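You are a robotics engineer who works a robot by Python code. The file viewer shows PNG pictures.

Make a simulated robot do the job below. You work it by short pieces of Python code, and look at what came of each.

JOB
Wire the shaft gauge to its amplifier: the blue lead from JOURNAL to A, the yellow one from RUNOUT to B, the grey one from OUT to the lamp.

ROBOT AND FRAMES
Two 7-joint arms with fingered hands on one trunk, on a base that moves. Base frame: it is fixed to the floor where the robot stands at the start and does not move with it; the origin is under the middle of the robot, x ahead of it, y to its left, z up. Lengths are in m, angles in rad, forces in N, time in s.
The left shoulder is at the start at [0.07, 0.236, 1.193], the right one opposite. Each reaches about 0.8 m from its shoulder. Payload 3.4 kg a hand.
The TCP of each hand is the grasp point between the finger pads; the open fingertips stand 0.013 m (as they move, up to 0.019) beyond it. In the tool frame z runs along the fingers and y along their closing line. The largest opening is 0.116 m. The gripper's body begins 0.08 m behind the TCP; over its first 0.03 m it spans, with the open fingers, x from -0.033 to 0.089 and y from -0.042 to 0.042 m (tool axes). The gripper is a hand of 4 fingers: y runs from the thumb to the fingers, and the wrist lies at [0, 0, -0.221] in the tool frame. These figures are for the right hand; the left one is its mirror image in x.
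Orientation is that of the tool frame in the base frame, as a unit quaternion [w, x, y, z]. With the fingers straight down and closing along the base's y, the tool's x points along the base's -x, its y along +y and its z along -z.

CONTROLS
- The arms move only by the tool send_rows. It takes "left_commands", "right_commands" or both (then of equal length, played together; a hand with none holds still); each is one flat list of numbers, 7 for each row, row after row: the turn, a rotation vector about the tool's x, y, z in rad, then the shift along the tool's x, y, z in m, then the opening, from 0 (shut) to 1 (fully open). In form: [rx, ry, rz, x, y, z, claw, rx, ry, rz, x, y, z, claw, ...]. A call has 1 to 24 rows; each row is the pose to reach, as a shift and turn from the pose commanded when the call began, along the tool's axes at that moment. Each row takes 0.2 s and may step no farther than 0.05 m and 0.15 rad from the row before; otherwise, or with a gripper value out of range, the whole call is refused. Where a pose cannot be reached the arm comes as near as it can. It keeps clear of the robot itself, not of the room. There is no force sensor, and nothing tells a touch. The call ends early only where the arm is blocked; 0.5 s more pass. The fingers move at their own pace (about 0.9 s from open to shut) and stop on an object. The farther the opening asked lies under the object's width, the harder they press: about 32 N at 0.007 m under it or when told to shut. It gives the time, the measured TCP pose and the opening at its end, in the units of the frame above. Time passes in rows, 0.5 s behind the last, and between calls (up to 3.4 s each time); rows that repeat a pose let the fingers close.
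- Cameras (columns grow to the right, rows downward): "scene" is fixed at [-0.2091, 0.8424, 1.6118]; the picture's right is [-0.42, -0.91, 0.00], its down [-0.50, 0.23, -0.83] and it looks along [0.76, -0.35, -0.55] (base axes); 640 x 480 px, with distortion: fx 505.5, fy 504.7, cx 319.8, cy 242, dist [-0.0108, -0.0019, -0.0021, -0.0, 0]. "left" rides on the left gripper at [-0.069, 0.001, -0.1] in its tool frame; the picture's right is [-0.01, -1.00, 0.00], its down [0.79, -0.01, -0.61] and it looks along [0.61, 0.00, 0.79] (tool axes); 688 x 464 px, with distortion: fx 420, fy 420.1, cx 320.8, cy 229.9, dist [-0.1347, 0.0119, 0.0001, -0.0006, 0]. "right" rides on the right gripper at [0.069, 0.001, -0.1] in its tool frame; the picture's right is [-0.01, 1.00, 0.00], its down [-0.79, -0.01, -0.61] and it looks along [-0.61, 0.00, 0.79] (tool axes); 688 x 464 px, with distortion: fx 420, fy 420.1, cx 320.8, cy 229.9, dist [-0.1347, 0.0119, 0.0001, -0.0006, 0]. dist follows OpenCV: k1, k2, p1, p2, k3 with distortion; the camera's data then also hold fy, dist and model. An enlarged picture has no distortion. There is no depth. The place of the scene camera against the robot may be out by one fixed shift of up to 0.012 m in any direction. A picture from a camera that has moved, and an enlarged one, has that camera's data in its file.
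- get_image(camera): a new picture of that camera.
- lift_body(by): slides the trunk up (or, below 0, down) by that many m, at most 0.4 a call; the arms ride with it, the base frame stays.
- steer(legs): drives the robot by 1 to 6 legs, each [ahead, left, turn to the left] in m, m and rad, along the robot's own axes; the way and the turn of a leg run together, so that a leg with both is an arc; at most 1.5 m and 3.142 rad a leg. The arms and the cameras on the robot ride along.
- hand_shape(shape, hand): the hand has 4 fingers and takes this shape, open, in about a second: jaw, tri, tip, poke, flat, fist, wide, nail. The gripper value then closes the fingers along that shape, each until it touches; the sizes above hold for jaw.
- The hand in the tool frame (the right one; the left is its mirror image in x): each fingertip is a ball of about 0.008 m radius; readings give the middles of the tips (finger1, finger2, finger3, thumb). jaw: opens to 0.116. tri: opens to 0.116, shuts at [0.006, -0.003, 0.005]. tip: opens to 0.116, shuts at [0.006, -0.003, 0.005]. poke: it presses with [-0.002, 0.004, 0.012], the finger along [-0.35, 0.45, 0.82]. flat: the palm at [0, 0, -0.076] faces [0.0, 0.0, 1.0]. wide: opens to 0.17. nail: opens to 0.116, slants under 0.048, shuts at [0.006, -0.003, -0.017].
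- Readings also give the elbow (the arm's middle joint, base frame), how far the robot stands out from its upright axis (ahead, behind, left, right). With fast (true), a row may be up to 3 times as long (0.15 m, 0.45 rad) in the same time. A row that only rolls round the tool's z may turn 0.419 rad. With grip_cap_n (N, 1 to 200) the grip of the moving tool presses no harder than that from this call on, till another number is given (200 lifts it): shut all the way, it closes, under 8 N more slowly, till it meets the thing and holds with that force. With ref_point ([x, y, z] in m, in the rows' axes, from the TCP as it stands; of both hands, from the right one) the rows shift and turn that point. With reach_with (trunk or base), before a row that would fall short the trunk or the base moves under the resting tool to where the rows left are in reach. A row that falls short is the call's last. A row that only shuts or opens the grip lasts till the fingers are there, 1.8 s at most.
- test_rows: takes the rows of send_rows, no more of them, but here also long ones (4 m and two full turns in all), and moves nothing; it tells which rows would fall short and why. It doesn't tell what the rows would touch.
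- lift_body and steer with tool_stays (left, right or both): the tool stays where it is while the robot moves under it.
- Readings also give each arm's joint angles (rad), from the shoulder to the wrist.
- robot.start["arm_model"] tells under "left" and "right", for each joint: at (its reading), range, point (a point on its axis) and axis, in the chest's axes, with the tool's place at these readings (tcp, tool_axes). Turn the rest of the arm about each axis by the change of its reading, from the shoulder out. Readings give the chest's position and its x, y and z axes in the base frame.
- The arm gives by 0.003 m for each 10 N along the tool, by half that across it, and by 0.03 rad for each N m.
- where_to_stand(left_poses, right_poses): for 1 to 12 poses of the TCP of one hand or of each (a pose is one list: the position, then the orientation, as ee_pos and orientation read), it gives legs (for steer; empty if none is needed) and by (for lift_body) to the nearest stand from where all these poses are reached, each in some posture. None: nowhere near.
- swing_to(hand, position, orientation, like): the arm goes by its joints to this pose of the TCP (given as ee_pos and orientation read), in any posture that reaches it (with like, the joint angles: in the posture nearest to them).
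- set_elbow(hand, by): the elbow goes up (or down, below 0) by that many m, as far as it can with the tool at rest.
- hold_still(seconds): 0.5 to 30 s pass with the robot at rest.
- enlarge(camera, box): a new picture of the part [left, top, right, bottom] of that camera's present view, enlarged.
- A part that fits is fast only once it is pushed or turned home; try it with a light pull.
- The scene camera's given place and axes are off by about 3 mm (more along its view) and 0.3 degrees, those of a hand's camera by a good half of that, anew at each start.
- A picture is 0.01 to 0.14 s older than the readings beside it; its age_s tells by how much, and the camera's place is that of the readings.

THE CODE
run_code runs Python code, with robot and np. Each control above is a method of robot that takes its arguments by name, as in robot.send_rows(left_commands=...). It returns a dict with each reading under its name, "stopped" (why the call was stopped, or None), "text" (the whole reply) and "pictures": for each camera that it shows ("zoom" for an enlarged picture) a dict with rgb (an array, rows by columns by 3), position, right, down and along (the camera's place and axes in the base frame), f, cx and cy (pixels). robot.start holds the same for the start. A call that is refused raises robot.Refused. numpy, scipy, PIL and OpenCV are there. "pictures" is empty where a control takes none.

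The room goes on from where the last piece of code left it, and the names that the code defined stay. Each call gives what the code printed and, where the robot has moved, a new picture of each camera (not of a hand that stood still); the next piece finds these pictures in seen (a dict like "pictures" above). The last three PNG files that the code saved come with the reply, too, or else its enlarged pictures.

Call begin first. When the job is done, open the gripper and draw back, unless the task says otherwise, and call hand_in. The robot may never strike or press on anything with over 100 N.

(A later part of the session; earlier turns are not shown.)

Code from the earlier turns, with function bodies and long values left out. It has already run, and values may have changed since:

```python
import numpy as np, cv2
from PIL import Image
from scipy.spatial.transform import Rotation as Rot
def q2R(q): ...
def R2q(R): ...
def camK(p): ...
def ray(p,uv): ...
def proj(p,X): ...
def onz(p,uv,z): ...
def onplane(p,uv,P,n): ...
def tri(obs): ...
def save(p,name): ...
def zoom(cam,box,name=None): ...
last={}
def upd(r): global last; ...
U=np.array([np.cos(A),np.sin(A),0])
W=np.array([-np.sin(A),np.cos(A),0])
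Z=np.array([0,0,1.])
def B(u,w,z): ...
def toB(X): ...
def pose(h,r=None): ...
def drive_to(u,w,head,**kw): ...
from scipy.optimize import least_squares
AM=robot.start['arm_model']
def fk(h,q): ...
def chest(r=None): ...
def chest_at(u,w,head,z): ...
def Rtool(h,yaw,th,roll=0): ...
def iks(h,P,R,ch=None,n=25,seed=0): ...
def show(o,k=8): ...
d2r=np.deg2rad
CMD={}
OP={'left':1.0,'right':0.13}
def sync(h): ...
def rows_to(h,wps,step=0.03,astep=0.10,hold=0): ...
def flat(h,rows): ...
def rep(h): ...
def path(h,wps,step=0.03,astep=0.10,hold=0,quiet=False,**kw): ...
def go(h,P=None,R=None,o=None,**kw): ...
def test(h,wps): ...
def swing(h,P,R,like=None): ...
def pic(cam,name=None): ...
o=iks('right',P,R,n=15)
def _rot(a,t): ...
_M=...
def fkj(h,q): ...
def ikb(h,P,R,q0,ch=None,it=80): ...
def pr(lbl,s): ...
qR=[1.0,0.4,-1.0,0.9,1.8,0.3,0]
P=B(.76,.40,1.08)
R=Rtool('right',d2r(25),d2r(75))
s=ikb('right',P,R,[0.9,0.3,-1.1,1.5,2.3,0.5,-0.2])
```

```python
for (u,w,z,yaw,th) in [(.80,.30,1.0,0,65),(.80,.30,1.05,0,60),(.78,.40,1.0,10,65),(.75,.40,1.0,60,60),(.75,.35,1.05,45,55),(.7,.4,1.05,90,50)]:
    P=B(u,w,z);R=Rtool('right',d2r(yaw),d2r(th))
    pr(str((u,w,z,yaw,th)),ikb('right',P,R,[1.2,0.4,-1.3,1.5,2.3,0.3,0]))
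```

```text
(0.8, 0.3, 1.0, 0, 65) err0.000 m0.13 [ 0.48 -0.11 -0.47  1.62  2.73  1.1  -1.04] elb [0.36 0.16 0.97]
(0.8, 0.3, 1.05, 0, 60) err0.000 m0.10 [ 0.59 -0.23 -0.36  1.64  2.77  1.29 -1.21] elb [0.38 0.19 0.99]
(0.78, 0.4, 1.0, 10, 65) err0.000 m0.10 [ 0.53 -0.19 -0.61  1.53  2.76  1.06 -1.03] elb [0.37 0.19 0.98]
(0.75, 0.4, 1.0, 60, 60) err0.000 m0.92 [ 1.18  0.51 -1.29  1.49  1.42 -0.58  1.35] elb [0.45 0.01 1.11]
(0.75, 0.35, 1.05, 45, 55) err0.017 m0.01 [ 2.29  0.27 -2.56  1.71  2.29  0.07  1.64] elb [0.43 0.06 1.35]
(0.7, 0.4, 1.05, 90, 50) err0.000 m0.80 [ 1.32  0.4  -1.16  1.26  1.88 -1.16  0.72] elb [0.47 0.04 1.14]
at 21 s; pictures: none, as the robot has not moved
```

```python
P=B(.68,.40,1.05);R=Rtool('right',d2r(90),d2r(60))
s=ikb('right',P,R,[1.32,0.4,-1.16,1.26,1.88,-1.16,0.72]); pr('s',s)
swing('right',P,R,s[2])
go('right',o=1.0)
print(last['text'])
```

```text
s err0.000 m0.87 [ 1.14  0.47 -1.03  1.41  1.9  -1.08  0.68] elb [0.45 0.02 1.1 ]
right at [0.6805 0.3996 1.0496] err mm [ 0.5 -0.4 -0.4] deg [ 0.05  0.18 -0.16] open 0.0162 q [ 1.1   0.45 -0.97  1.42  1.84 -1.1   0.7 ] elb [0.45 0.02 1.1 ]
right at [0.6805 0.3994 1.0497] err mm [ 0.5 -0.6 -0.3] deg [-0.02  0.19  0.02] open 0.1158 q [ 1.1   0.45 -0.97  1.42  1.84 -1.1   0.7 ] elb [0.45 0.02 1.1 ]
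time_s: 23.9
left_ee_pos: [0.2234, 0.8951, 1.231]
left_orientation: [-0.001, -0.184, 0.983, 0.0]
left_opening: 0.1159
left_shape: jaw
left_fingertips: [[-0.0196, 0.0662, 0.0054], [0.0196, 0.0664, 0.0052], [0.019, -0.0659, 0.0053], [-0.0195, -0.0664, 0.0055]]
left_joint angles: [-0.038, 2.159, 0.412, 1.606, -0.941, 1.852, -1.306]
left_elbow: [-0.0625, 0.8395, 1.3537]
right_ee_pos: [0.4956, 0.614, 1.0497]
right_orientation: [-0.412, 0.493, 0.712, 0.283]
right_opening: 0.1158
right_shape: jaw
right_fingertips: [[0.0192, 0.0663, 0.0051], [-0.0188, 0.0663, 0.0053], [-0.019, -0.0658, 0.0057], [0.0187, -0.0663, 0.0041]]
right_joint angles: [1.103, 0.45, -0.974, 1.417, 1.841, -1.103, 0.698]
right_elbow: [0.4118, 0.1764, 1.0955]
right joints allow a turn about the tool's z of: [2.793, -3.665]
trunk travel left (down, up): [-0.7, 0.24]
robot x, y, heading: [0.0095, 0.3797, 0.367]
stands out: [0.617, 0.263, 0.53, 0.41]
chest position: [0.0092, 0.3772, 1.1927]
chest axes: [[0.9324, 0.3613, -0.0026], [-0.3613, 0.9324, -0.001], [0.002, 0.0018, 1.0]]
at 24 s; pictures: scene, right
```

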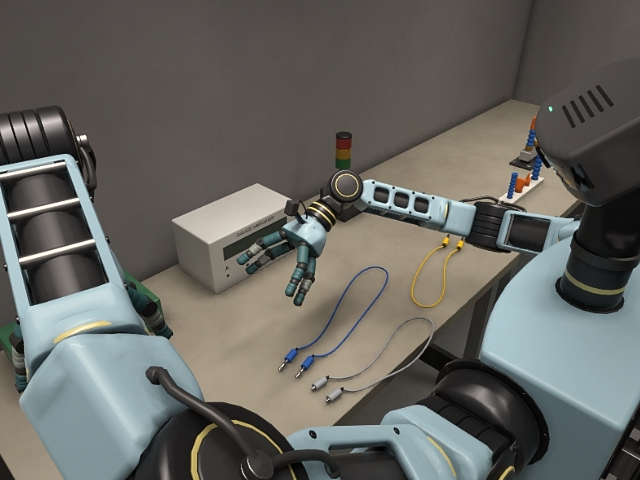

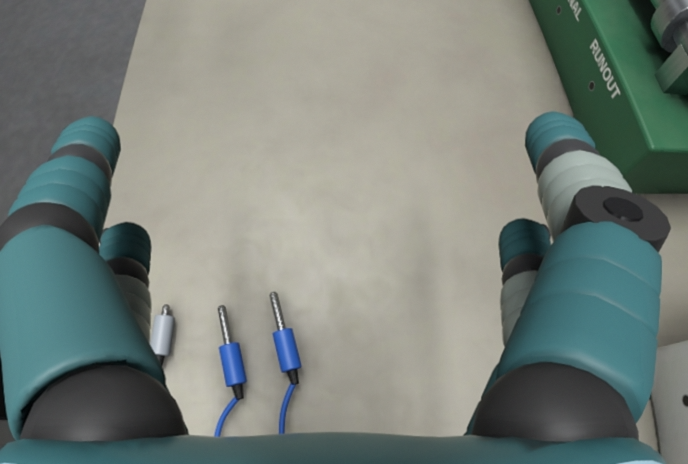

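```python
CAMOFF={}
def camnow(h):
    p=pic(h); return p
def zoomat(cam,X,half=57,name=None,p=None):
    p=p or pic(cam)
    uv=proj(p,X); H,Wd=p['rgb'].shape[:2]
    hw=half; hh=half*H/Wd
    cx=np.clip(uv[0],hw,Wd-hw-1); cy=np.clip(uv[1],hh,H-hh-1)
    z=zoom(cam,[round(cx-hw),round(cy-hh),round(cx+hw),round(cy+hh)],name)
    return z
Xb=B(.637,.378,.853)
v1=zoomat('right',Xb,90,'a.png')
go('right',B(.56,.33,1.0),Rtool('right',d2r(75),d2r(70)))
v2=zoomat('right',Xb,100,'b.png')
go('right',B(.70,.33,1.0),Rtool('right',d2r(110),d2r(70)))
v3=zoomat('right',Xb,100,'c.png')
```

```text
right at [0.5581 0.3303 0.9988] err mm [-1.9  0.3 -1.2] deg [-0.01  0.01 -0.04] open 0.1158 q [ 0.57  1.04 -0.9   2.2   1.73 -0.51  0.87] elb [ 0.31 -0.11  1.07]
right at [0.6993 0.3282 1.0007] err mm [-0.7 -1.8  0.7] deg [ 0.33  0.03 -0.05] open 0.1159 q [ 1.18  0.22 -0.91  0.59  2.12 -1.65 -0.07] elb [0.47 0.08 1.1 ]
at 28 s; pictures: scene, right, a.png, b.png, c.png
```

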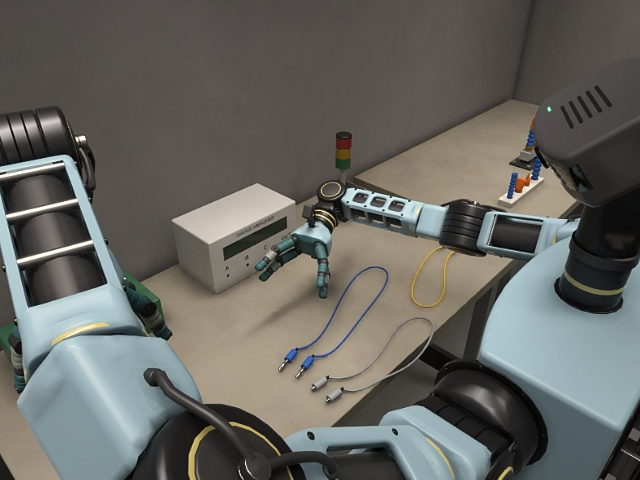

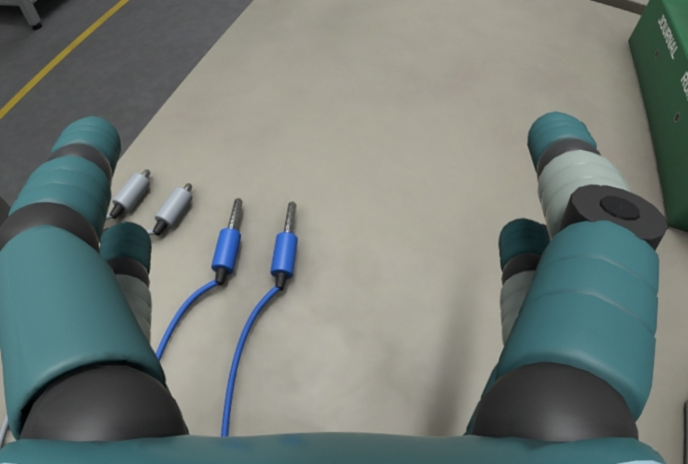

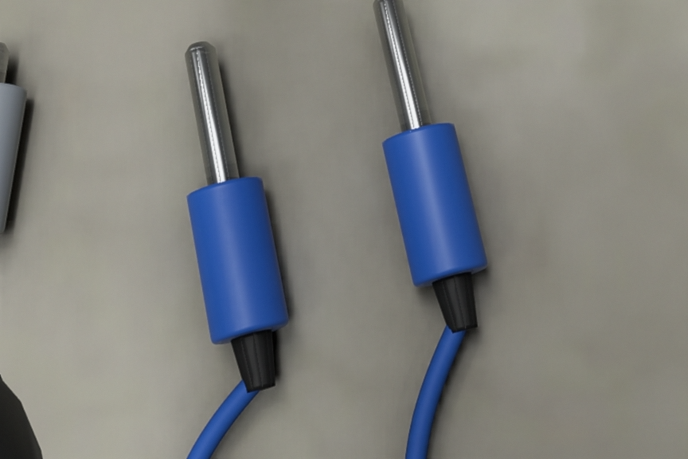

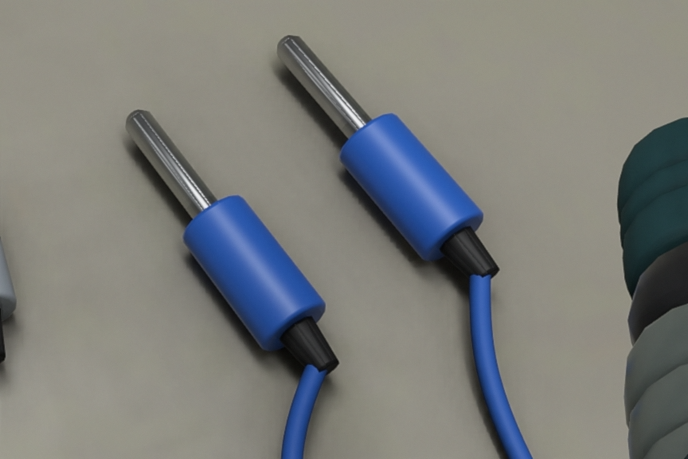

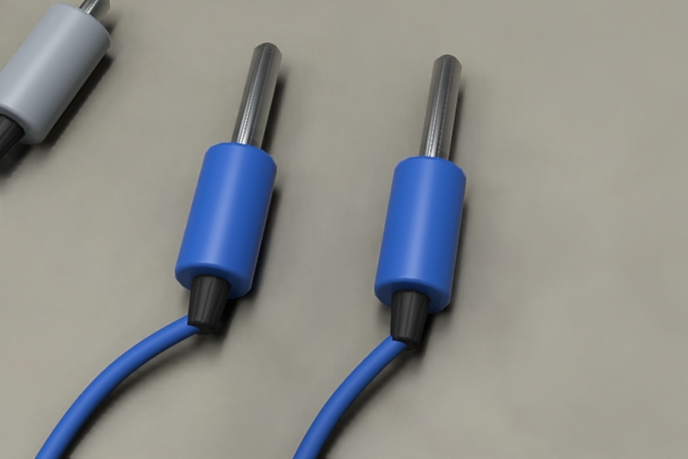

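```python
from scipy.ndimage import map_coordinates, gaussian_filter
def unit(v): v=np.array(v,float); return v/np.linalg.norm(v)
def basis(d):
    a=unit(np.cross(d,Z if abs(d[2])<0.9 else U)); return a,np.cross(d,a)
PL={'r':0.0075,'L':0.028,'rp':0.003,'Lp':0.027}
def model_pts(p,F,d,g,parts=('body','pin')):
    # F: centre of body's front face, d: toward the tip. returns 3D silhouette points (fixed count) and tangents
    o=np.array(p['position']); out=[]
    v=unit(F-o); 
    def side(c,r):
        w=c-o; wp=w-d*(w@d); D=np.linalg.norm(wp); e=wp/D; s=np.cross(d,e)
        k=r/D
        return [c+r*(s*sg*np.sqrt(1-k*k)-e*k) for sg in(1,-1)],e,s
    pts=[];tan=[];outw=[]
    if 'body' in parts:
        for t in np.linspace(0.12,0.88,10):
            c=F-d*g['L']*t; ss,e,s=side(c,g['r'])
            for X in ss: pts.append(X);tan.append(d);outw.append(X-c)
        for c,sgn in((F,1),(F-d*g['L'],-1)):
            _,e,s=side(c,g['r'])
            facing=((o-c)@d)*sgn>0
            for ph in [-1.05,-0.9,-0.75,0.75,0.9,1.05]:
                ee=e if facing else -e
                X=c-d*sgn*0.0002+(g['r']-0.0003)*(ee*np.cos(ph)+s*np.sin(ph))
                pts.append(X);tan.append(-ee*np.sin(ph)+s*np.cos(ph));outw.append(d*sgn*0.003)
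    if 'pin' in parts:
        for t in np.linspace(0.35,0.85,6):
            c=F+d*g['Lp']*t; ss,e,s=side(c,g['rp'])
            for X in ss: pts.append(X);tan.append(d);outw.append(X-c)
    return np.array(pts),np.array(tan),np.array(outw)
def feat(p,col):
    im=p['rgb'].astype(float); R_,G_,B_=im[...,0],im[...,1],im[...,2]; s=im.sum(2)+30
    if col=='blue': f=(B_-R_)/s
    elif col=='yellow': f=((R_+G_)/2-B_)/s
    else: f=(B_-R_)/s*6
    return gaussian_filter(f,0.8)
def fit_body(views,F,d,g,col,free=(),rng=(14,6,4),verbose=True):
    g=dict(g); fs=[feat(p,col) for p in views]
    for R_ in rng:
        obs=[]
        for p,f in zip(views,fs):
            X,T,O=model_pts(p,F,d,g,('body',)); uv=proj(p,X); t=proj(p,X+T*1e-4)-uv; t/=np.linalg.norm(t,axis=1)[:,None]
            n=np.c_[-t[:,1],t[:,0]]; n*=np.sign(((proj(p,X+O*0.05)-uv)*n).sum(1))[:,None]
            ss=np.arange(-R_,R_+.01,0.25); q=uv[:,None]+n[:,None]*ss[None,:,None]
            val=map_coordinates(f,[q[...,1],q[...,0]],order=1,mode='nearest'); gr=-np.gradient(val,axis=1)*4
            k=gr.argmax(1); st=gr.max(1); w=(st>0.02).astype(float)
            obs.append((uv+n*ss[k][:,None],n,w))
        a,b=basis(d)
        def un(x):
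            gg=dict(g)
            for i,k in enumerate(free): gg[k]=g[k]+x[5+i]*1e-3
            return F+x[:3]*1e-3,unit(d+(a*x[3]+b*x[4])*0.03),gg
        def res(x):
            F_,d_,gg=un(x); r=[]
            for p,(m,n,w) in zip(views,obs):
                r.append(((proj(p,model_pts(p,F_,d_,gg,('body',))[0])-m)*n).sum(1)*w)
            return np.r_[np.concatenate(r),x*0.02]
        s=least_squares(res,np.zeros(5+len(free)),loss='soft_l1',f_scale=1.0)
        F,d,g=un(s.x)
    if verbose: print('F',toB(F),'yaw %.1f pitch %.1f'%ypd(d),{k:round(g[k],5) for k in free},'med res px %.2f'%np.median(np.abs(s.fun)))
    return F,d,g
def ypd(d): b=toB(d); return np.rad2deg(np.arctan2(b[1],b[0])),np.rad2deg(np.arcsin(b[2]))
def draw_plug(img,p,F,d,g,c=(255,0,0)):
    a,b=basis(d); ph=np.linspace(0,2*np.pi,40)
    circ=lambda C,r: C+r*(np.cos(ph)[:,None]*a+np.sin(ph)[:,None]*b)
    for X in (np.vstack([circ(F,g['r']),circ(F-d*g['L'],g['r'])]),np.vstack([circ(F,g['rp']),circ(F+d*(g['Lp']-0.002),g['rp']),circ(F+d*g['Lp'],g['rp']*0.5)])):
        hh=cv2.convexHull((proj(p,X)*16).astype(np.int32)); cv2.polylines(img,[hh],True,c,1,cv2.LINE_AA,4)
    return img
def overlay(p,plugs,name):
    img=p['rgb'].copy()
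    for F,d,g in plugs: draw_plug(img,p,F,d,g)
    Image.fromarray(img).save(name)
tip1=tri([(v2,(289,44)),(v3,(448,60))]);rear1=tri([(v1,(462,326)),(v2,(485,268)),(v3,(406,338))])
tip2=tri([(v1,(200,46)),(v2,(137,119)),(v3,(268,48))]);rear2=tri([(v1,(260,385)),(v2,(326,363)),(v3,(204,324))])
print(toB(tip1[0]),toB(rear1[0]),toB(tip2[0]),toB(rear2[0]),tip2[1],rear2[1],np.linalg.norm(tip2[0]-rear2[0]))
res_=[]
for t_,r_ in((tip1,rear1),(tip2,rear2)):
    d=unit(t_[0]-r_[0]); res_.append(fit_body([v1,v2,v3],t_[0]-d*0.026,d,PL,'blue',free=('r','L')))
for v,n in zip([v1,v2,v3],'abc'): overlay(v,res_,n+'.png')
```

```text
[0.6422 0.4192 0.8604] [0.6594 0.3575 0.8596] [0.6048 0.4107 0.8589] [0.6219 0.3472 0.8596] [0.0012, 0.0005, 0.0011] [0.0006, 0.0005, 0.001] 0.06583121565284272
F [0.6497 0.3938 0.8588] yaw 106.8 pitch 3.2 {'r': np.float64(0.00722), 'L': np.float64(0.02811)} med res px 0.39
F [0.6121 0.3837 0.859 ] yaw 105.6 pitch 2.0 {'r': np.float64(0.00717), 'L': np.float64(0.02814)} med res px 0.41
at 28 s; pictures: a.png, b.png, c.png
```

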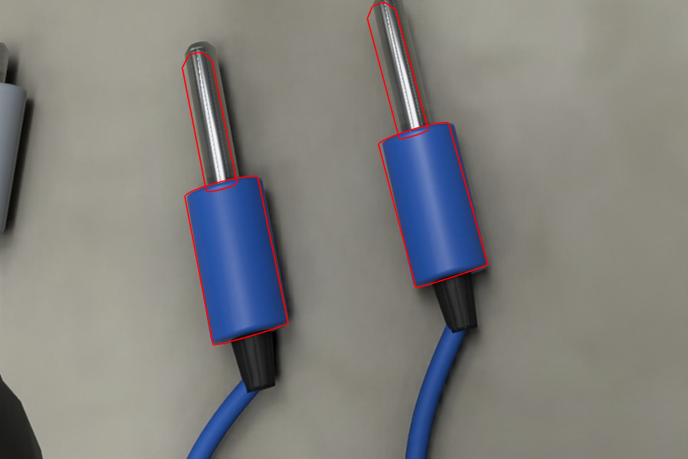

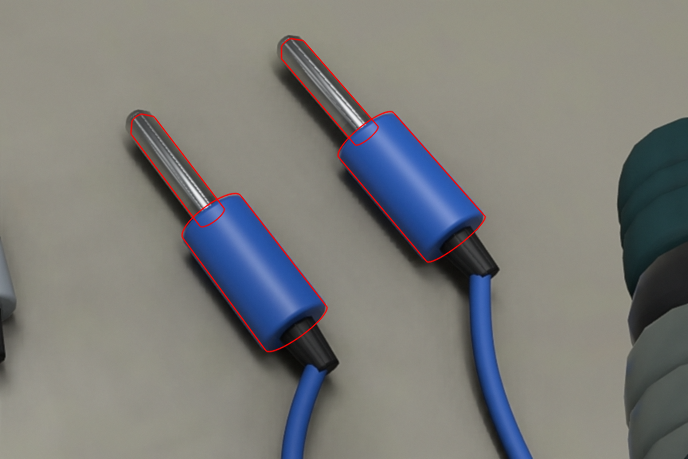

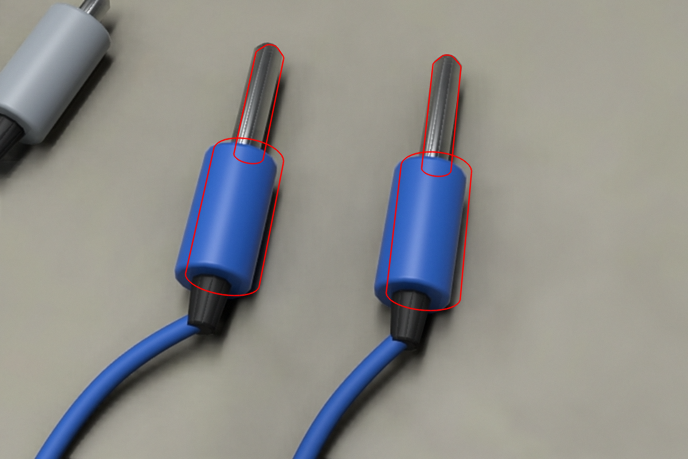

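```python
PL={'r':0.007,'L':0.028,'rp':0.003,'Lp':0.0285}
blue1,blue2=res_[0][:2],res_[1][:2]
def viewer(h,X,yaw,down,dist):
    # hand h's camera looks at X, heading yaw, pitch down; camera under the hand
    th=d2r(52.3)-down
    R=Rtool('right' if h=='left' else 'left',yaw,th)
    off=np.array([-0.069 if h=='left' else 0.069,0.001,-0.1])
    v=(U*np.cos(yaw)+W*np.sin(yaw))*np.cos(down)-Z*np.sin(down)
    C=X-v*dist
    return C-R@off,R
qL=np.array(last['left_joint angles'])
for X,yaw,dn,ds,ch in [(B(.655,.378,.858),-75,20,.30,None),(B(.925,.70,.885),-60,20,.33,chest_at(.18,.72,0,1.19)),(B(.925,.33,.885),-55,20,.33,chest_at(.18,.35,0,1.19))]:
    P,R=viewer('left',X,d2r(yaw),d2r(dn),ds); print(toB(P))
    for q0 in [qL+np.array([0,0,0,0,0,0,2]),[1.2,0.5,-1,1,0,0,0],[1.2,0.5,1,1,0,0,0],[1.2,0.5,1,1,-1.5,1,0]]:
        pr('  ',ikb('left',P,R,q0,ch))
```

```text
[0.6119 0.5426 0.913 ]
   err0.000 m0.21 [-0.95  2.28  0.46  1.86 -0.62  0.54  0.41] elb [0.37 0.79 1.28]
   err0.000 m0.65 [ 1.14  1.16 -1.35  1.86 -1.4   1.01  0.82] elb [0.33 0.83 1.14]
   err0.025 m0.01 [ 2.14 -0.39  2.56  1.86  1.58  1.2  -0.98] elb [0.44 0.5  1.31]
   err0.000 m0.65 [ 0.92  1.13 -1.08  1.86 -1.49  1.1   0.83] elb [0.33 0.82 1.12]
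[0.8267 0.8723 0.9502]
   err0.095 m0.01 [-1.14  2.56  0.73  1.13 -0.44  0.73  0.59] elb [0.47 1.09 1.27]
   err0.000 m0.94 [ 1.4   0.61 -1.45  1.09 -1.36  1.06  0.9 ] elb [0.48 1.09 1.15]
   err0.009 m0.01 [ 1.84 -0.39  2.3   1.09  1.63  1.21 -0.18] elb [0.5  0.87 1.24]
   err0.000 m0.91 [ 1.35  0.6  -1.36  1.09 -1.43  1.1   0.91] elb [0.48 1.09 1.14]
[0.8121 0.493  0.9502]
   err0.059 m0.01 [-1.14  2.56  0.74  1.28 -0.59  0.63  0.82] elb [0.47 0.72 1.27]
   err0.000 m1.00 [ 1.39  0.68 -1.46  1.26 -1.47  1.01  1.12] elb [0.48 0.73 1.15]
   err0.016 m0.01 [ 1.98 -0.39  2.51  1.26  1.54  1.06 -0.19] elb [0.49 0.5  1.27]
   err0.000 m0.95 [ 1.33  0.67 -1.36  1.26 -1.53  1.05  1.12] elb [0.47 0.73 1.14]
at 28 s; pictures: none, as the robot has not moved
```

```python
P,R=viewer('left',B(.655,.378,.858),d2r(-75),d2r(22),0.36)
Ph=P+Z*0.17
s=ikb('left',Ph,R,[1.14,1.16,-1.35,1.86,-1.4,1.01,0.82]); pr('s',s)
swing('left',Ph,R,s[2])
```

```text
s err0.000 m0.54 [ 1.66  1.27 -1.33  1.84 -1.11  1.47  0.88] elb [0.31 0.84 1.21]
left at [0.5994 0.5952 1.1107] err mm [ 1.3  0.8 -0.6] deg [-0.19  0.14  0.13] open 0.1159 q [ 1.53  1.26 -1.19  1.86 -1.15  1.48  0.9 ] elb [0.31 0.84 1.2 ]
at 30 s; pictures: scene, left
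```

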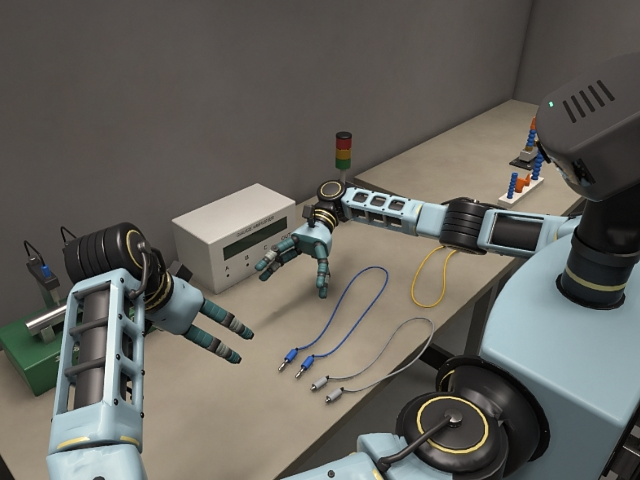

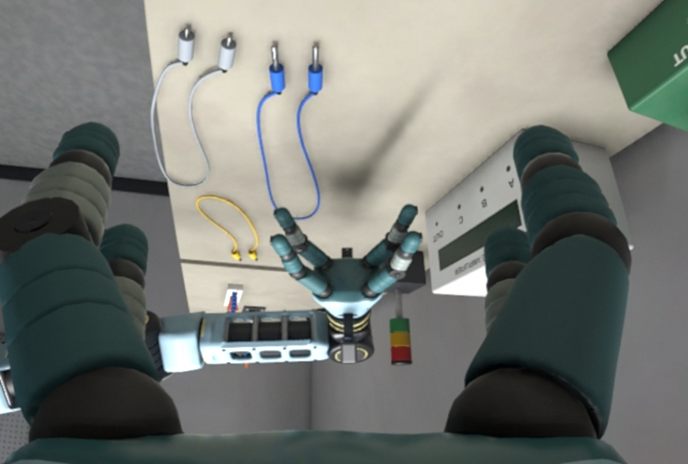

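```python
go('left',P,R)
TH=d2r(76)
def GP(h): return np.array([-0.019 if h=='right' else 0.019,0,0.0045])
def grasp_pose(h,F,d,back=0.020,dz=0.0,th=None):
    yaw=d2r(ypd(d)[0]); R=Rtool(h,yaw,th or TH)
    G=F-d*back+Z*dz
    return G-R@GP(h),R
def tips(h,r=None):
    r=r or last; P,R=pose(h,r); return np.array(r[h+'_fingertips'])@R.T+P
F,d=blue1; d=unit(d*[1,1,0]); 
Pg,Rg=grasp_pose('right',F,d,dz=0.035)
print(toB(Pg))
go('right',o=0.26)
go('right',Pg,Rg)
print([toB(t) for t in tips('right')])
w1=zoomat('right',F-d*0.01,100,'a.png'); w2=zoomat('left',F+Z*0.02,90,'b.png')
```

```text
left at [0.5966 0.5938 0.941 ] err mm [-1.4 -0.5 -0.3] deg [-0.17  0.12  0.03] open 0.1159 q [ 1.23  1.32 -1.38  1.91 -1.31  1.08  0.73] elb [0.3  0.84 1.17]
[0.6554 0.3749 0.9133]
right at [0.6997 0.329  0.9997] err mm [-0.3 -1.  -0.3] deg [ 0.17  0.06 -0.25] open 0.0292 q [ 1.18  0.22 -0.93  0.58  2.13 -1.64 -0.08] elb [0.47 0.08 1.11]
right at [0.6535 0.3743 0.9133] err mm [-1.8 -0.6 -0. ] deg [-0.06  0.25 -0.  ] open 0.0292 q [ 0.89  0.26 -0.91  0.83  2.15 -1.42 -0.12] elb [0.43 0.07 1.04]
[array([0.6731, 0.3899, 0.9308]), array([0.6746, 0.3809, 0.8939]), array([0.6313, 0.3682, 0.8937]), array([0.6287, 0.3757, 0.9308])]
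at 37 s; pictures: scene, right, left, a.png, b.png
```

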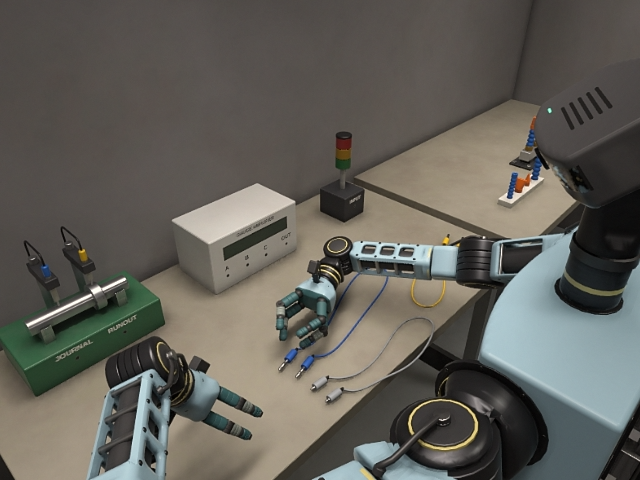

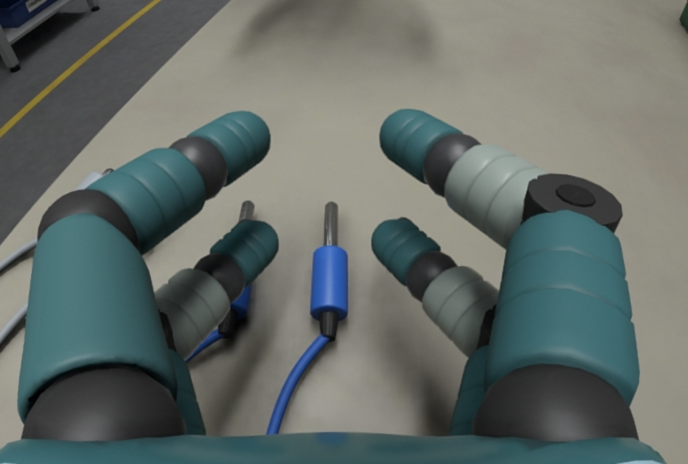

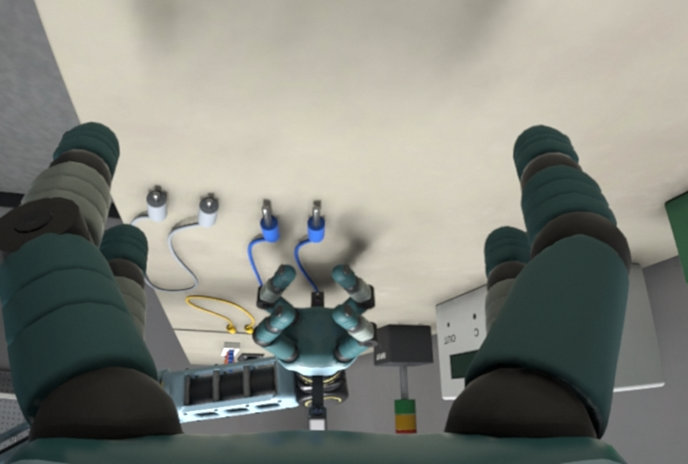

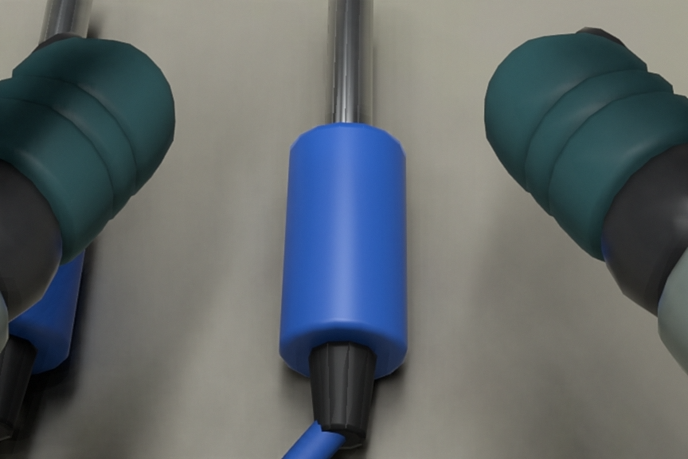

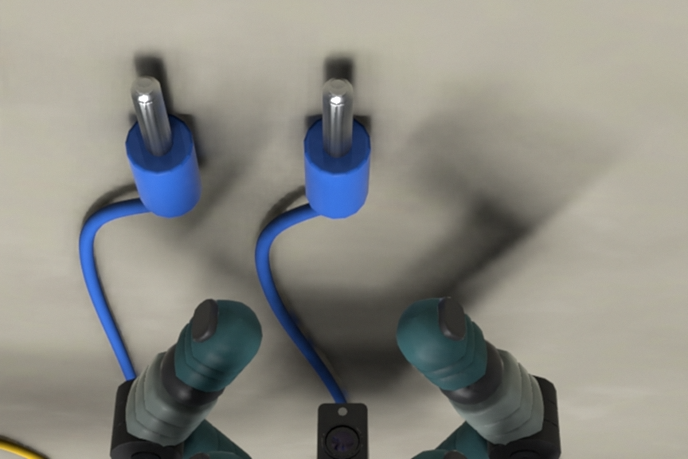

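```python
P0,R0=pose('right')
Xf=P0+R0@np.array([-0.05,0,-0.13])
f1=zoomat('left',Xf,60,'a.png'); f2=zoomat('scene',Xf,55,'b.png')
for zz in [-0.09,-0.11,-0.13,-0.15]:
    print(zz,R0.T@(onplane(w2,(343,403),P0+R0[:,2]*zz,R0[:,2])-P0))
Fn,dn,_=fit_body([w1,w2],F,d,PL,'blue',rng=(25,10,5))
overlay(w1,[(Fn,dn,PL)],'c.png')
```

```text
-0.09 [-0.0487 -0.0018 -0.09  ]
-0.11 [-0.0592 -0.0025 -0.11  ]
-0.13 [-0.0697 -0.0032 -0.13  ]
-0.15 [-0.0802 -0.0038 -0.15  ]
F [0.6506 0.3924 0.8643] yaw 104.2 pitch 16.8 {} med res px 0.43
at 37 s; pictures: a.png, b.png, c.png
```

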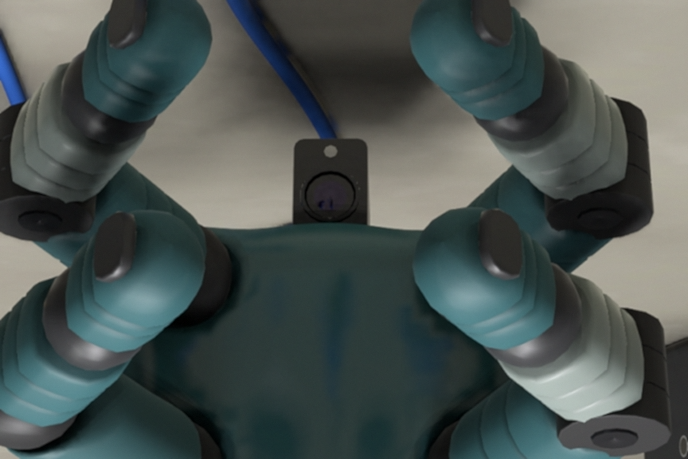

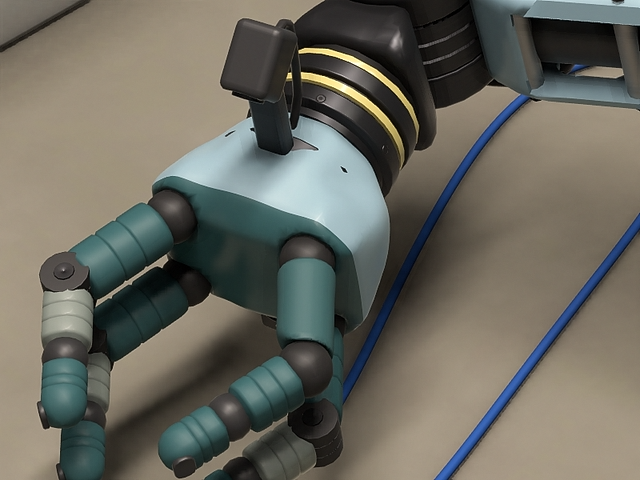

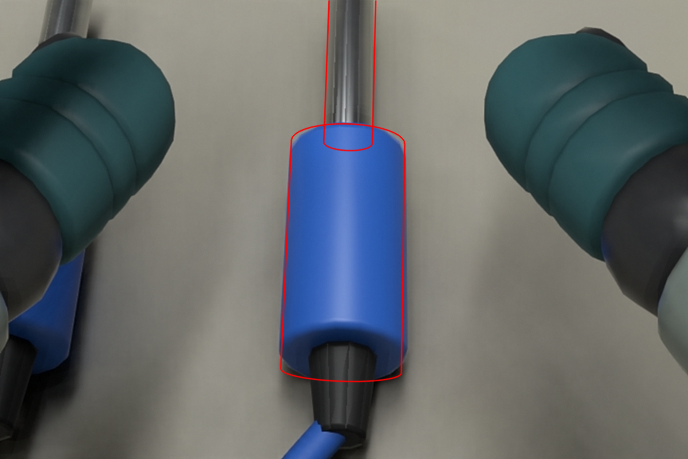

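```python
print(R0.T@(tri([(f1,(367,140)),(f2,(265,322))])[0]-P0),tri([(f1,(367,140)),(f2,(265,322))])[1])
go('right',B(.70,.36,0.98),Rtool('right',d2r(60),TH))
P0,R0=pose('right')
Xf=P0+R0@np.array([-0.03,0,-0.11])
f3=zoomat('left',Xf,110,'a.png');f4=zoomat('scene',Xf,60,'b.png')
```

```text
[-0.0491  0.0034 -0.0886] [0.002, 0.002]
right at [0.701  0.3598 0.9813] err mm [ 1.  -0.2  1.3] deg [-0.24 -0.09  0.32] open 0.0292 q [ 0.8   0.72 -1.09  1.74  1.57 -0.3   0.99] elb [ 0.38 -0.05  1.05]
at 40 s; pictures: scene, right, a.png, b.png
```

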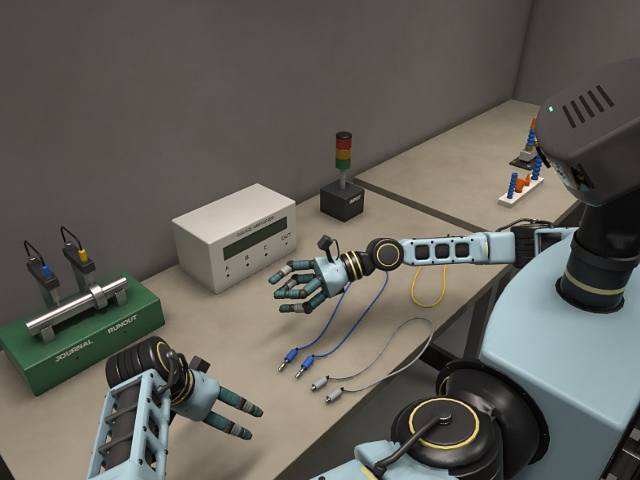

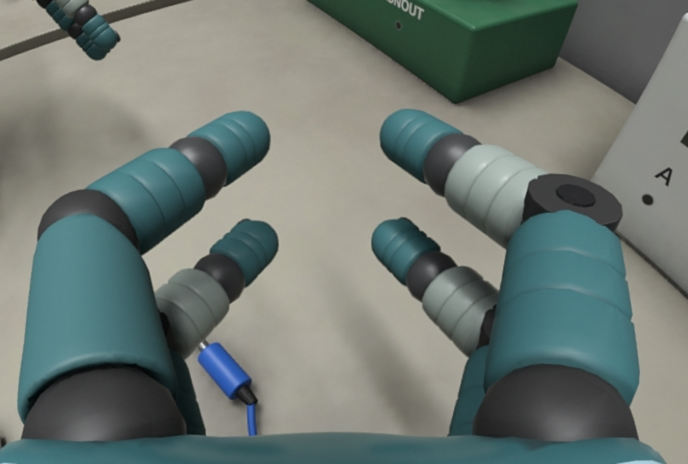

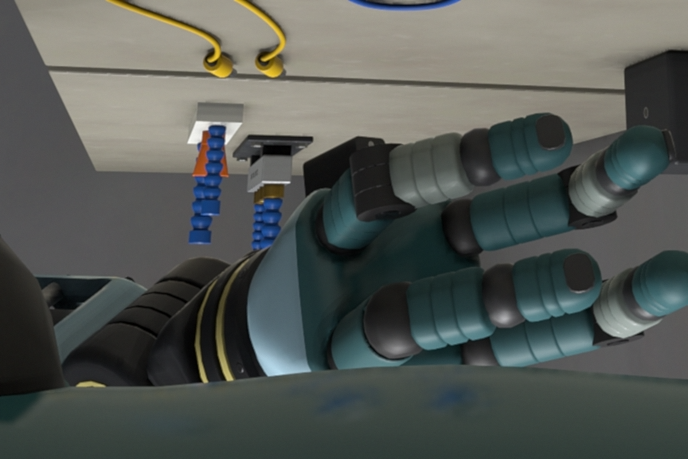

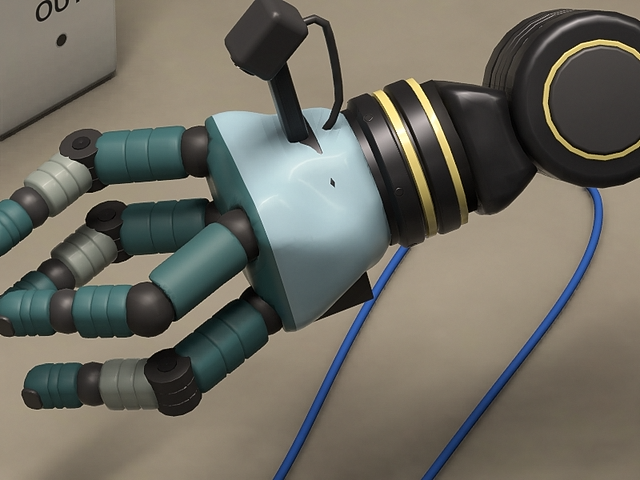

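```python
for uv in [(305,163),(356,137)]:
    print(R0.T@(onplane(f3,uv,P0-R0[:,1]*0.0065,R0[:,1])-P0))
print(R0.T@(onplane(f4,(372,300),P0-R0[:,1]*0.0065,R0[:,1])-P0))
```

```text
[-0.0529 -0.0065 -0.1246]
[-0.0531 -0.0065 -0.0954]
[-0.0615 -0.0065 -0.1221]
at 40 s; pictures: none, as the robot has not moved
```

```python
TH=d2r(73)
def shifted(p,s):
    q=dict(p); q['position']=np.array(p['position'])+s; return q
def fit_body(views,F,d,g,col,free=(),rng=(14,6,4),verbose=True,flat_=False,sh0=None,sig=2.0):
    # first view is the reference; the others may shift a little
    g=dict(g); fs=[feat(p,col) for p in views]; nv=len(views); nf=len(free)
    sh=np.zeros((nv,3)) if sh0 is None else np.array(sh0,float)
    for R_ in rng:
        obs=[]
        for p,f,s_ in zip(views,fs,sh):
            p=shifted(p,s_)
            X,T,O=model_pts(p,F,d,g,('body',)); uv=proj(p,X); t=proj(p,X+T*1e-4)-uv; t/=np.linalg.norm(t,axis=1)[:,None]
            n=np.c_[-t[:,1],t[:,0]]; n*=np.sign(((proj(p,X+O*0.05)-uv)*n).sum(1))[:,None]
            ss=np.arange(-R_,R_+.01,0.25); q=uv[:,None]+n[:,None]*ss[None,:,None]
            val=map_coordinates(f,[q[...,1],q[...,0]],order=1,mode='nearest'); gr=-np.gradient(val,axis=1)*4
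            k=gr.argmax(1); st=gr.max(1); w=(st>0.02).astype(float)
            obs.append((uv+n*ss[k][:,None],n,w))
        a,b=basis(d)
        def un(x):
            gg=dict(g)
            for i,k in enumerate(free): gg[k]=g[k]+x[5+i]*1e-3
            s_=sh.copy(); s_[1:]+=x[5+nf:].reshape(-1,3)*1e-3
            return F+x[:3]*1e-3,unit(d+(a*x[3]+b*x[4])*0.03),gg,s_
        def res(x):
            F_,d_,gg,s_=un(x); r=[]
            for p,(m,n,w),s1 in zip(views,obs,s_):
                p=shifted(p,s1)
                r.append(((proj(p,model_pts(p,F_,d_,gg,('body',))[0])-m)*n).sum(1)*w)
            return np.r_[np.concatenate(r),x*0.02,(s_[1:]*1e3/sig*2).ravel(),d_[2]*(3000 if flat_ else 0)]
        s=least_squares(res,np.zeros(5+nf+3*(nv-1)),loss='soft_l1',f_scale=1.0)
        F,d,g,sh=un(s.x)
    if verbose: print('F',toB(F),'yaw %.1f pitch %.1f'%ypd(d),{k:round(g[k],5) for k in free},'med res px %.2f'%np.median(np.abs(s.fun)),'shift mm',[np.round(toB(x)*1e3,1) for x in sh[1:]])
    return F,d,g,sh
o_=fit_body([w1,w2],F,d,PL,'blue',rng=(25,10,5),free=('r',))
o_=fit_body([w1,w2,v1,v2,v3],F,d,PL,'blue',rng=(25,10,5),free=('r','L'))
F,d=o_[0],unit(o_[1]*[1,1,0])
overlay(w1,[o_[:3]],'a.png');overlay(shifted(w2,o_[3][1]),[o_[:3]],'b.png')
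```

```text
F [0.6506 0.3924 0.8617] yaw 104.9 pitch -1.4 {'r': np.float64(0.00719)} med res px 0.24 shift mm [array([ 3. , -1.2,  2.8])]
F [0.6503 0.3936 0.8602] yaw 104.9 pitch 0.2 {'r': np.float64(0.00726), 'L': np.float64(0.02816)} med res px 0.27 shift mm [array([ 2.8, -0.7,  0.9]), array([-0. , -0.8,  3.3]), array([0.6, 0.1, 1.3]), array([0.9, 1.9, 0.1])]
at 40 s; pictures: a.png, b.png
```

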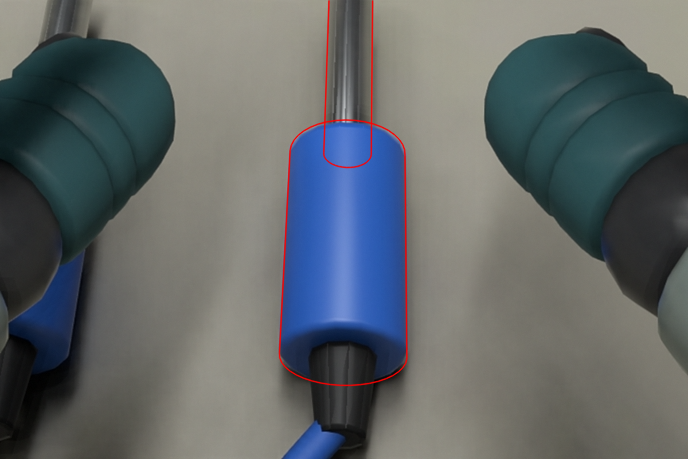

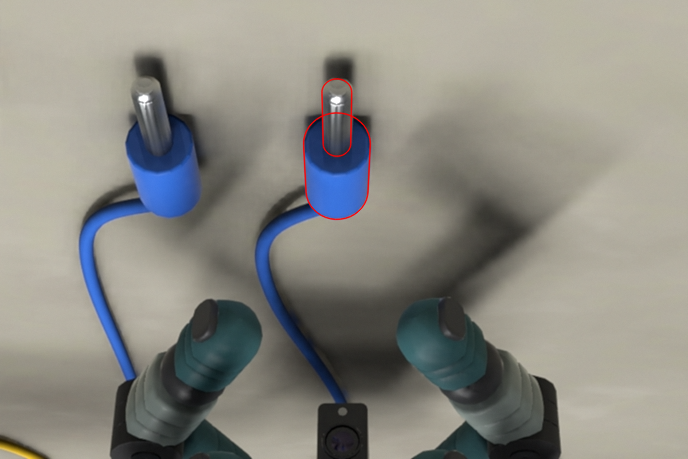

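```python
PL={'r':0.0072,'L':0.028,'rp':0.003,'Lp':0.0285}
Pg,Rg=grasp_pose('right',F,d,back=0.021,dz=0.05)
go('right',Pg,Rg,o=0.19)
Pg,Rg=grasp_pose('right',F,d,back=0.021,dz=0.014)
go('right',Pg,Rg,step=0.012)
def draw_tips(img,p,h,c=(0,255,0)):
    for t in tips(h):
        uv=proj(p,t); rr=0.008/((t-p['position'])@p['along'])*p['f']
        cv2.circle(img,(int(uv[0]*16),int(uv[1]*16)),int(rr*16),c,1,cv2.LINE_AA,4)
    return img
def ov(p,h,plug,name):
    img=p['rgb'].copy(); draw_tips(img,p,h)
    if plug: draw_plug(img,p,*plug)
    Image.fromarray(img).save(name)
w1=zoomat('right',F-d*0.01,110); w2=zoomat('left',F+Z*0.005,60)
o_=fit_body([w1,w2],F,d,PL,'blue',rng=(25,10,5),flat_=True)
ov(w1,'right',o_[:3],'a.png'); ov(shifted(w2,o_[3][1]),'right',o_[:3],'b.png')
print([toB(t) for t in tips('right')])
```

```text
right at [0.6551 0.3753 0.9298] err mm [-0.2  0.8  0.1] deg [ 0.1   0.12 -0.05] open 0.0218 q [ 0.89  0.33 -0.93  0.98  2.13 -1.33 -0.01] elb [0.43 0.05 1.04]
right at [0.6541 0.3753 0.8944] err mm [-1.2  0.9  0.7] deg [0.15 0.2  0.13] open 0.0218 q [ 0.87  0.26 -0.93  0.84  2.11 -1.36 -0.12] elb [0.43 0.07 1.03]
F [0.6518 0.3923 0.8615] yaw 104.8 pitch -0.0 {} med res px 0.30 shift mm [array([ 4.9, -4.5,  1.1])]
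[array([0.6696, 0.3895, 0.9112]), array([0.6733, 0.38  , 0.8747]), array([0.6347, 0.3696, 0.8754]), array([0.6328, 0.38  , 0.9115])]
at 43 s; pictures: scene, right, a.png, b.png
```

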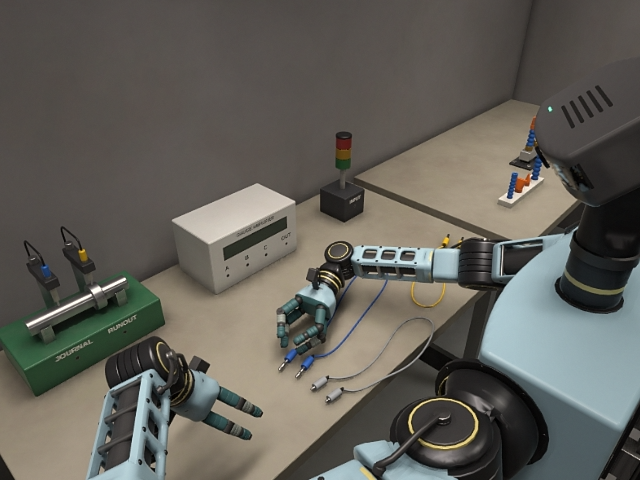

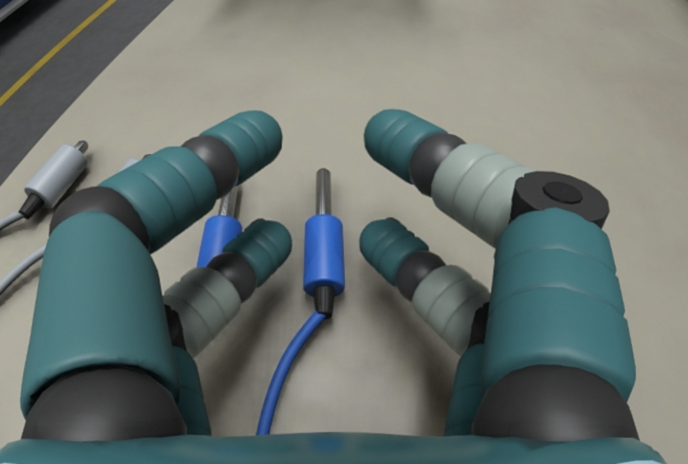

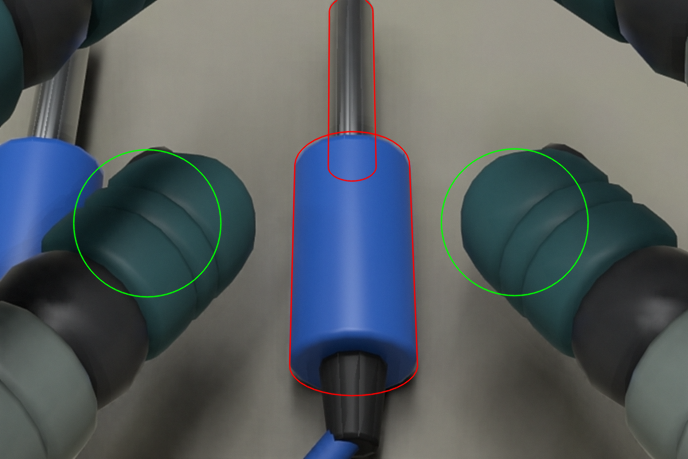

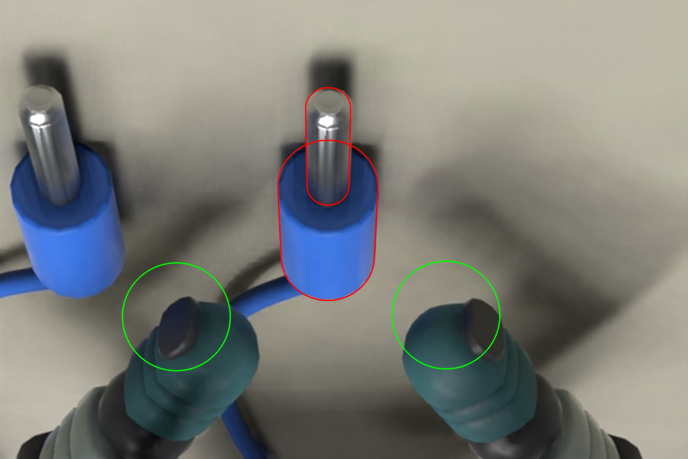

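```python
R0=pose('right')[1]
w1c=shifted(w1,-R0[:,1]*0.0028)
tl=tri([(w1c,(185,226)),(w2,(212,348))]); tr=tri([(w1c,(532,222)),(w2,(450,348))])
print(toB(tl[0]),tl[1],toB(tr[0]),tr[1], 'read',toB(tips('right')[2]),toB(tips('right')[1]))
Fo=o_[0]; w2s=shifted(w2,o_[3][1])
for X in (Fo,Fo-d*0.021):
    t_=tri([(w1c,proj(w1,X)),(w2,proj(w2s,X))]); print(toB(t_[0]),t_[1])
G=t_[0]; print('grip point minus tips (mm)',toB(G-(tl[0]+tr[0])/2)*1e3)
```

```text
[0.6366 0.3687 0.8768] [0.0, 0.0] [0.6718 0.3782 0.8766] [0.0007, 0.0007] read [0.6347 0.3696 0.8754] [0.6733 0.38   0.8747]
[0.6482 0.3934 0.8589] [0.0004, 0.0004]
[0.6537 0.3727 0.8588] [0.0004, 0.0004]
grip point minus tips (mm) [ -0.5277  -0.6889 -17.8413]
at 43 s; pictures: none, as the robot has not moved
```

```python
def rel(h,du=0,dw=0,dz=0,o=None,**kw):
    return go(h,CMD[h][0]+B(du,dw,dz),None,o,**kw)
rel('right',0.0003,-0.0005,-0.0163,step=0.005)
w1=zoomat('right',F-d*0.01,110,'a.png'); w2=zoomat('left',F+Z*0.005,60,'b.png')
```

```text
right at [0.6555 0.3745 0.8772] err mm [-0.1  0.5 -0.2] deg [ 0.21  0.23 -0.06] open 0.0218 q [ 0.87  0.23 -0.92  0.75  2.11 -1.38 -0.18] elb [0.43 0.07 1.03]
at 44 s; pictures: scene, right, a.png, b.png
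```

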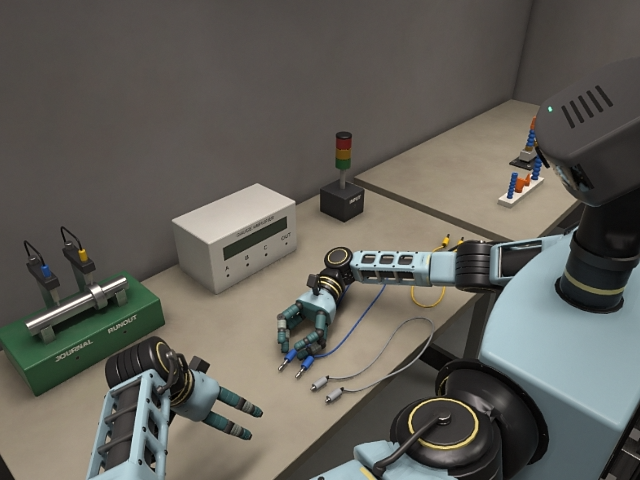

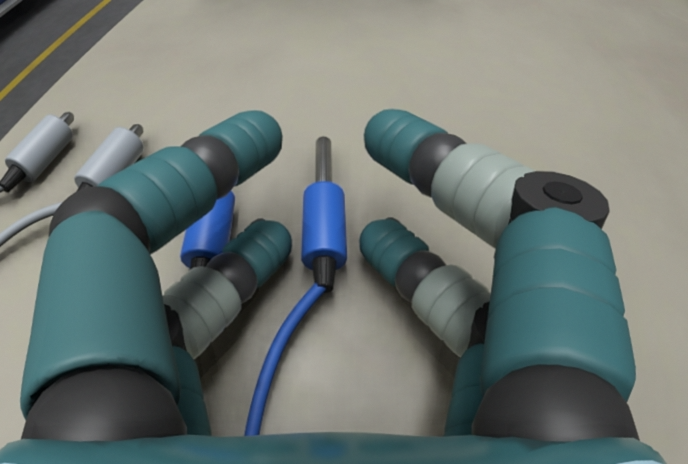

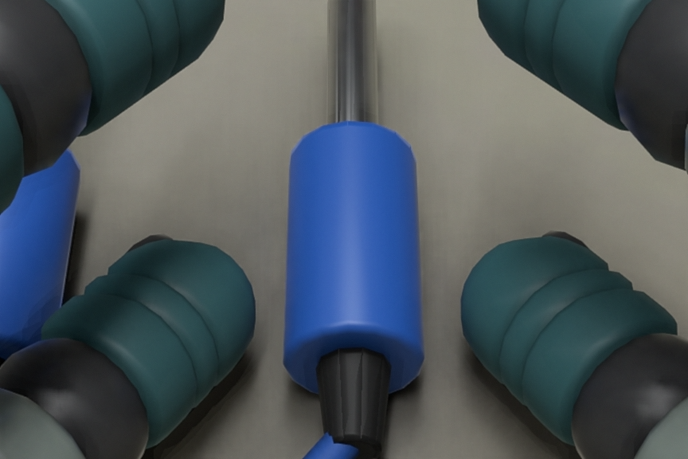

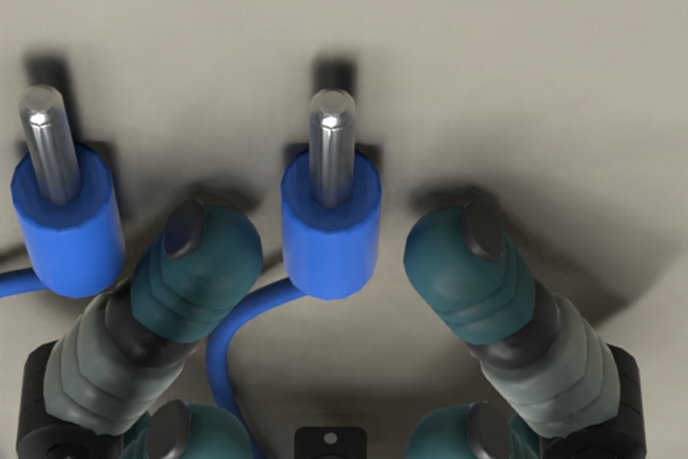

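```python
rel('right',0,0,-0.0011)
go('right',o=0.13,quiet=True)
go('right',o=0.065,hold=2)
print(last['right_fingertips'])
w1=zoomat('right',F-d*0.005,120,'a.png'); w2=zoomat('left',F+Z*0.005,60,'b.png')
```

```text
right at [0.6562 0.3746 0.8774] err mm [0.6 0.6 1.1] deg [-0.02  0.15  0.05] open 0.0218 q [ 0.87  0.22 -0.92  0.74  2.11 -1.38 -0.19] elb [0.43 0.08 1.03]
right at [0.6557 0.3746 0.8771] err mm [0.  0.6 0.8] deg [ 0.1   0.12 -0.05] open 0.0072 q [ 0.87  0.22 -0.92  0.74  2.11 -1.38 -0.19] elb [0.43 0.08 1.03]
[[0.0194, 0.0116, 0.0059], [-0.0182, 0.0138, 0.0063], [-0.0191, -0.014, 0.0062], [0.0193, -0.0116, 0.0047]]
at 48 s; pictures: scene, right, a.png, b.png
```

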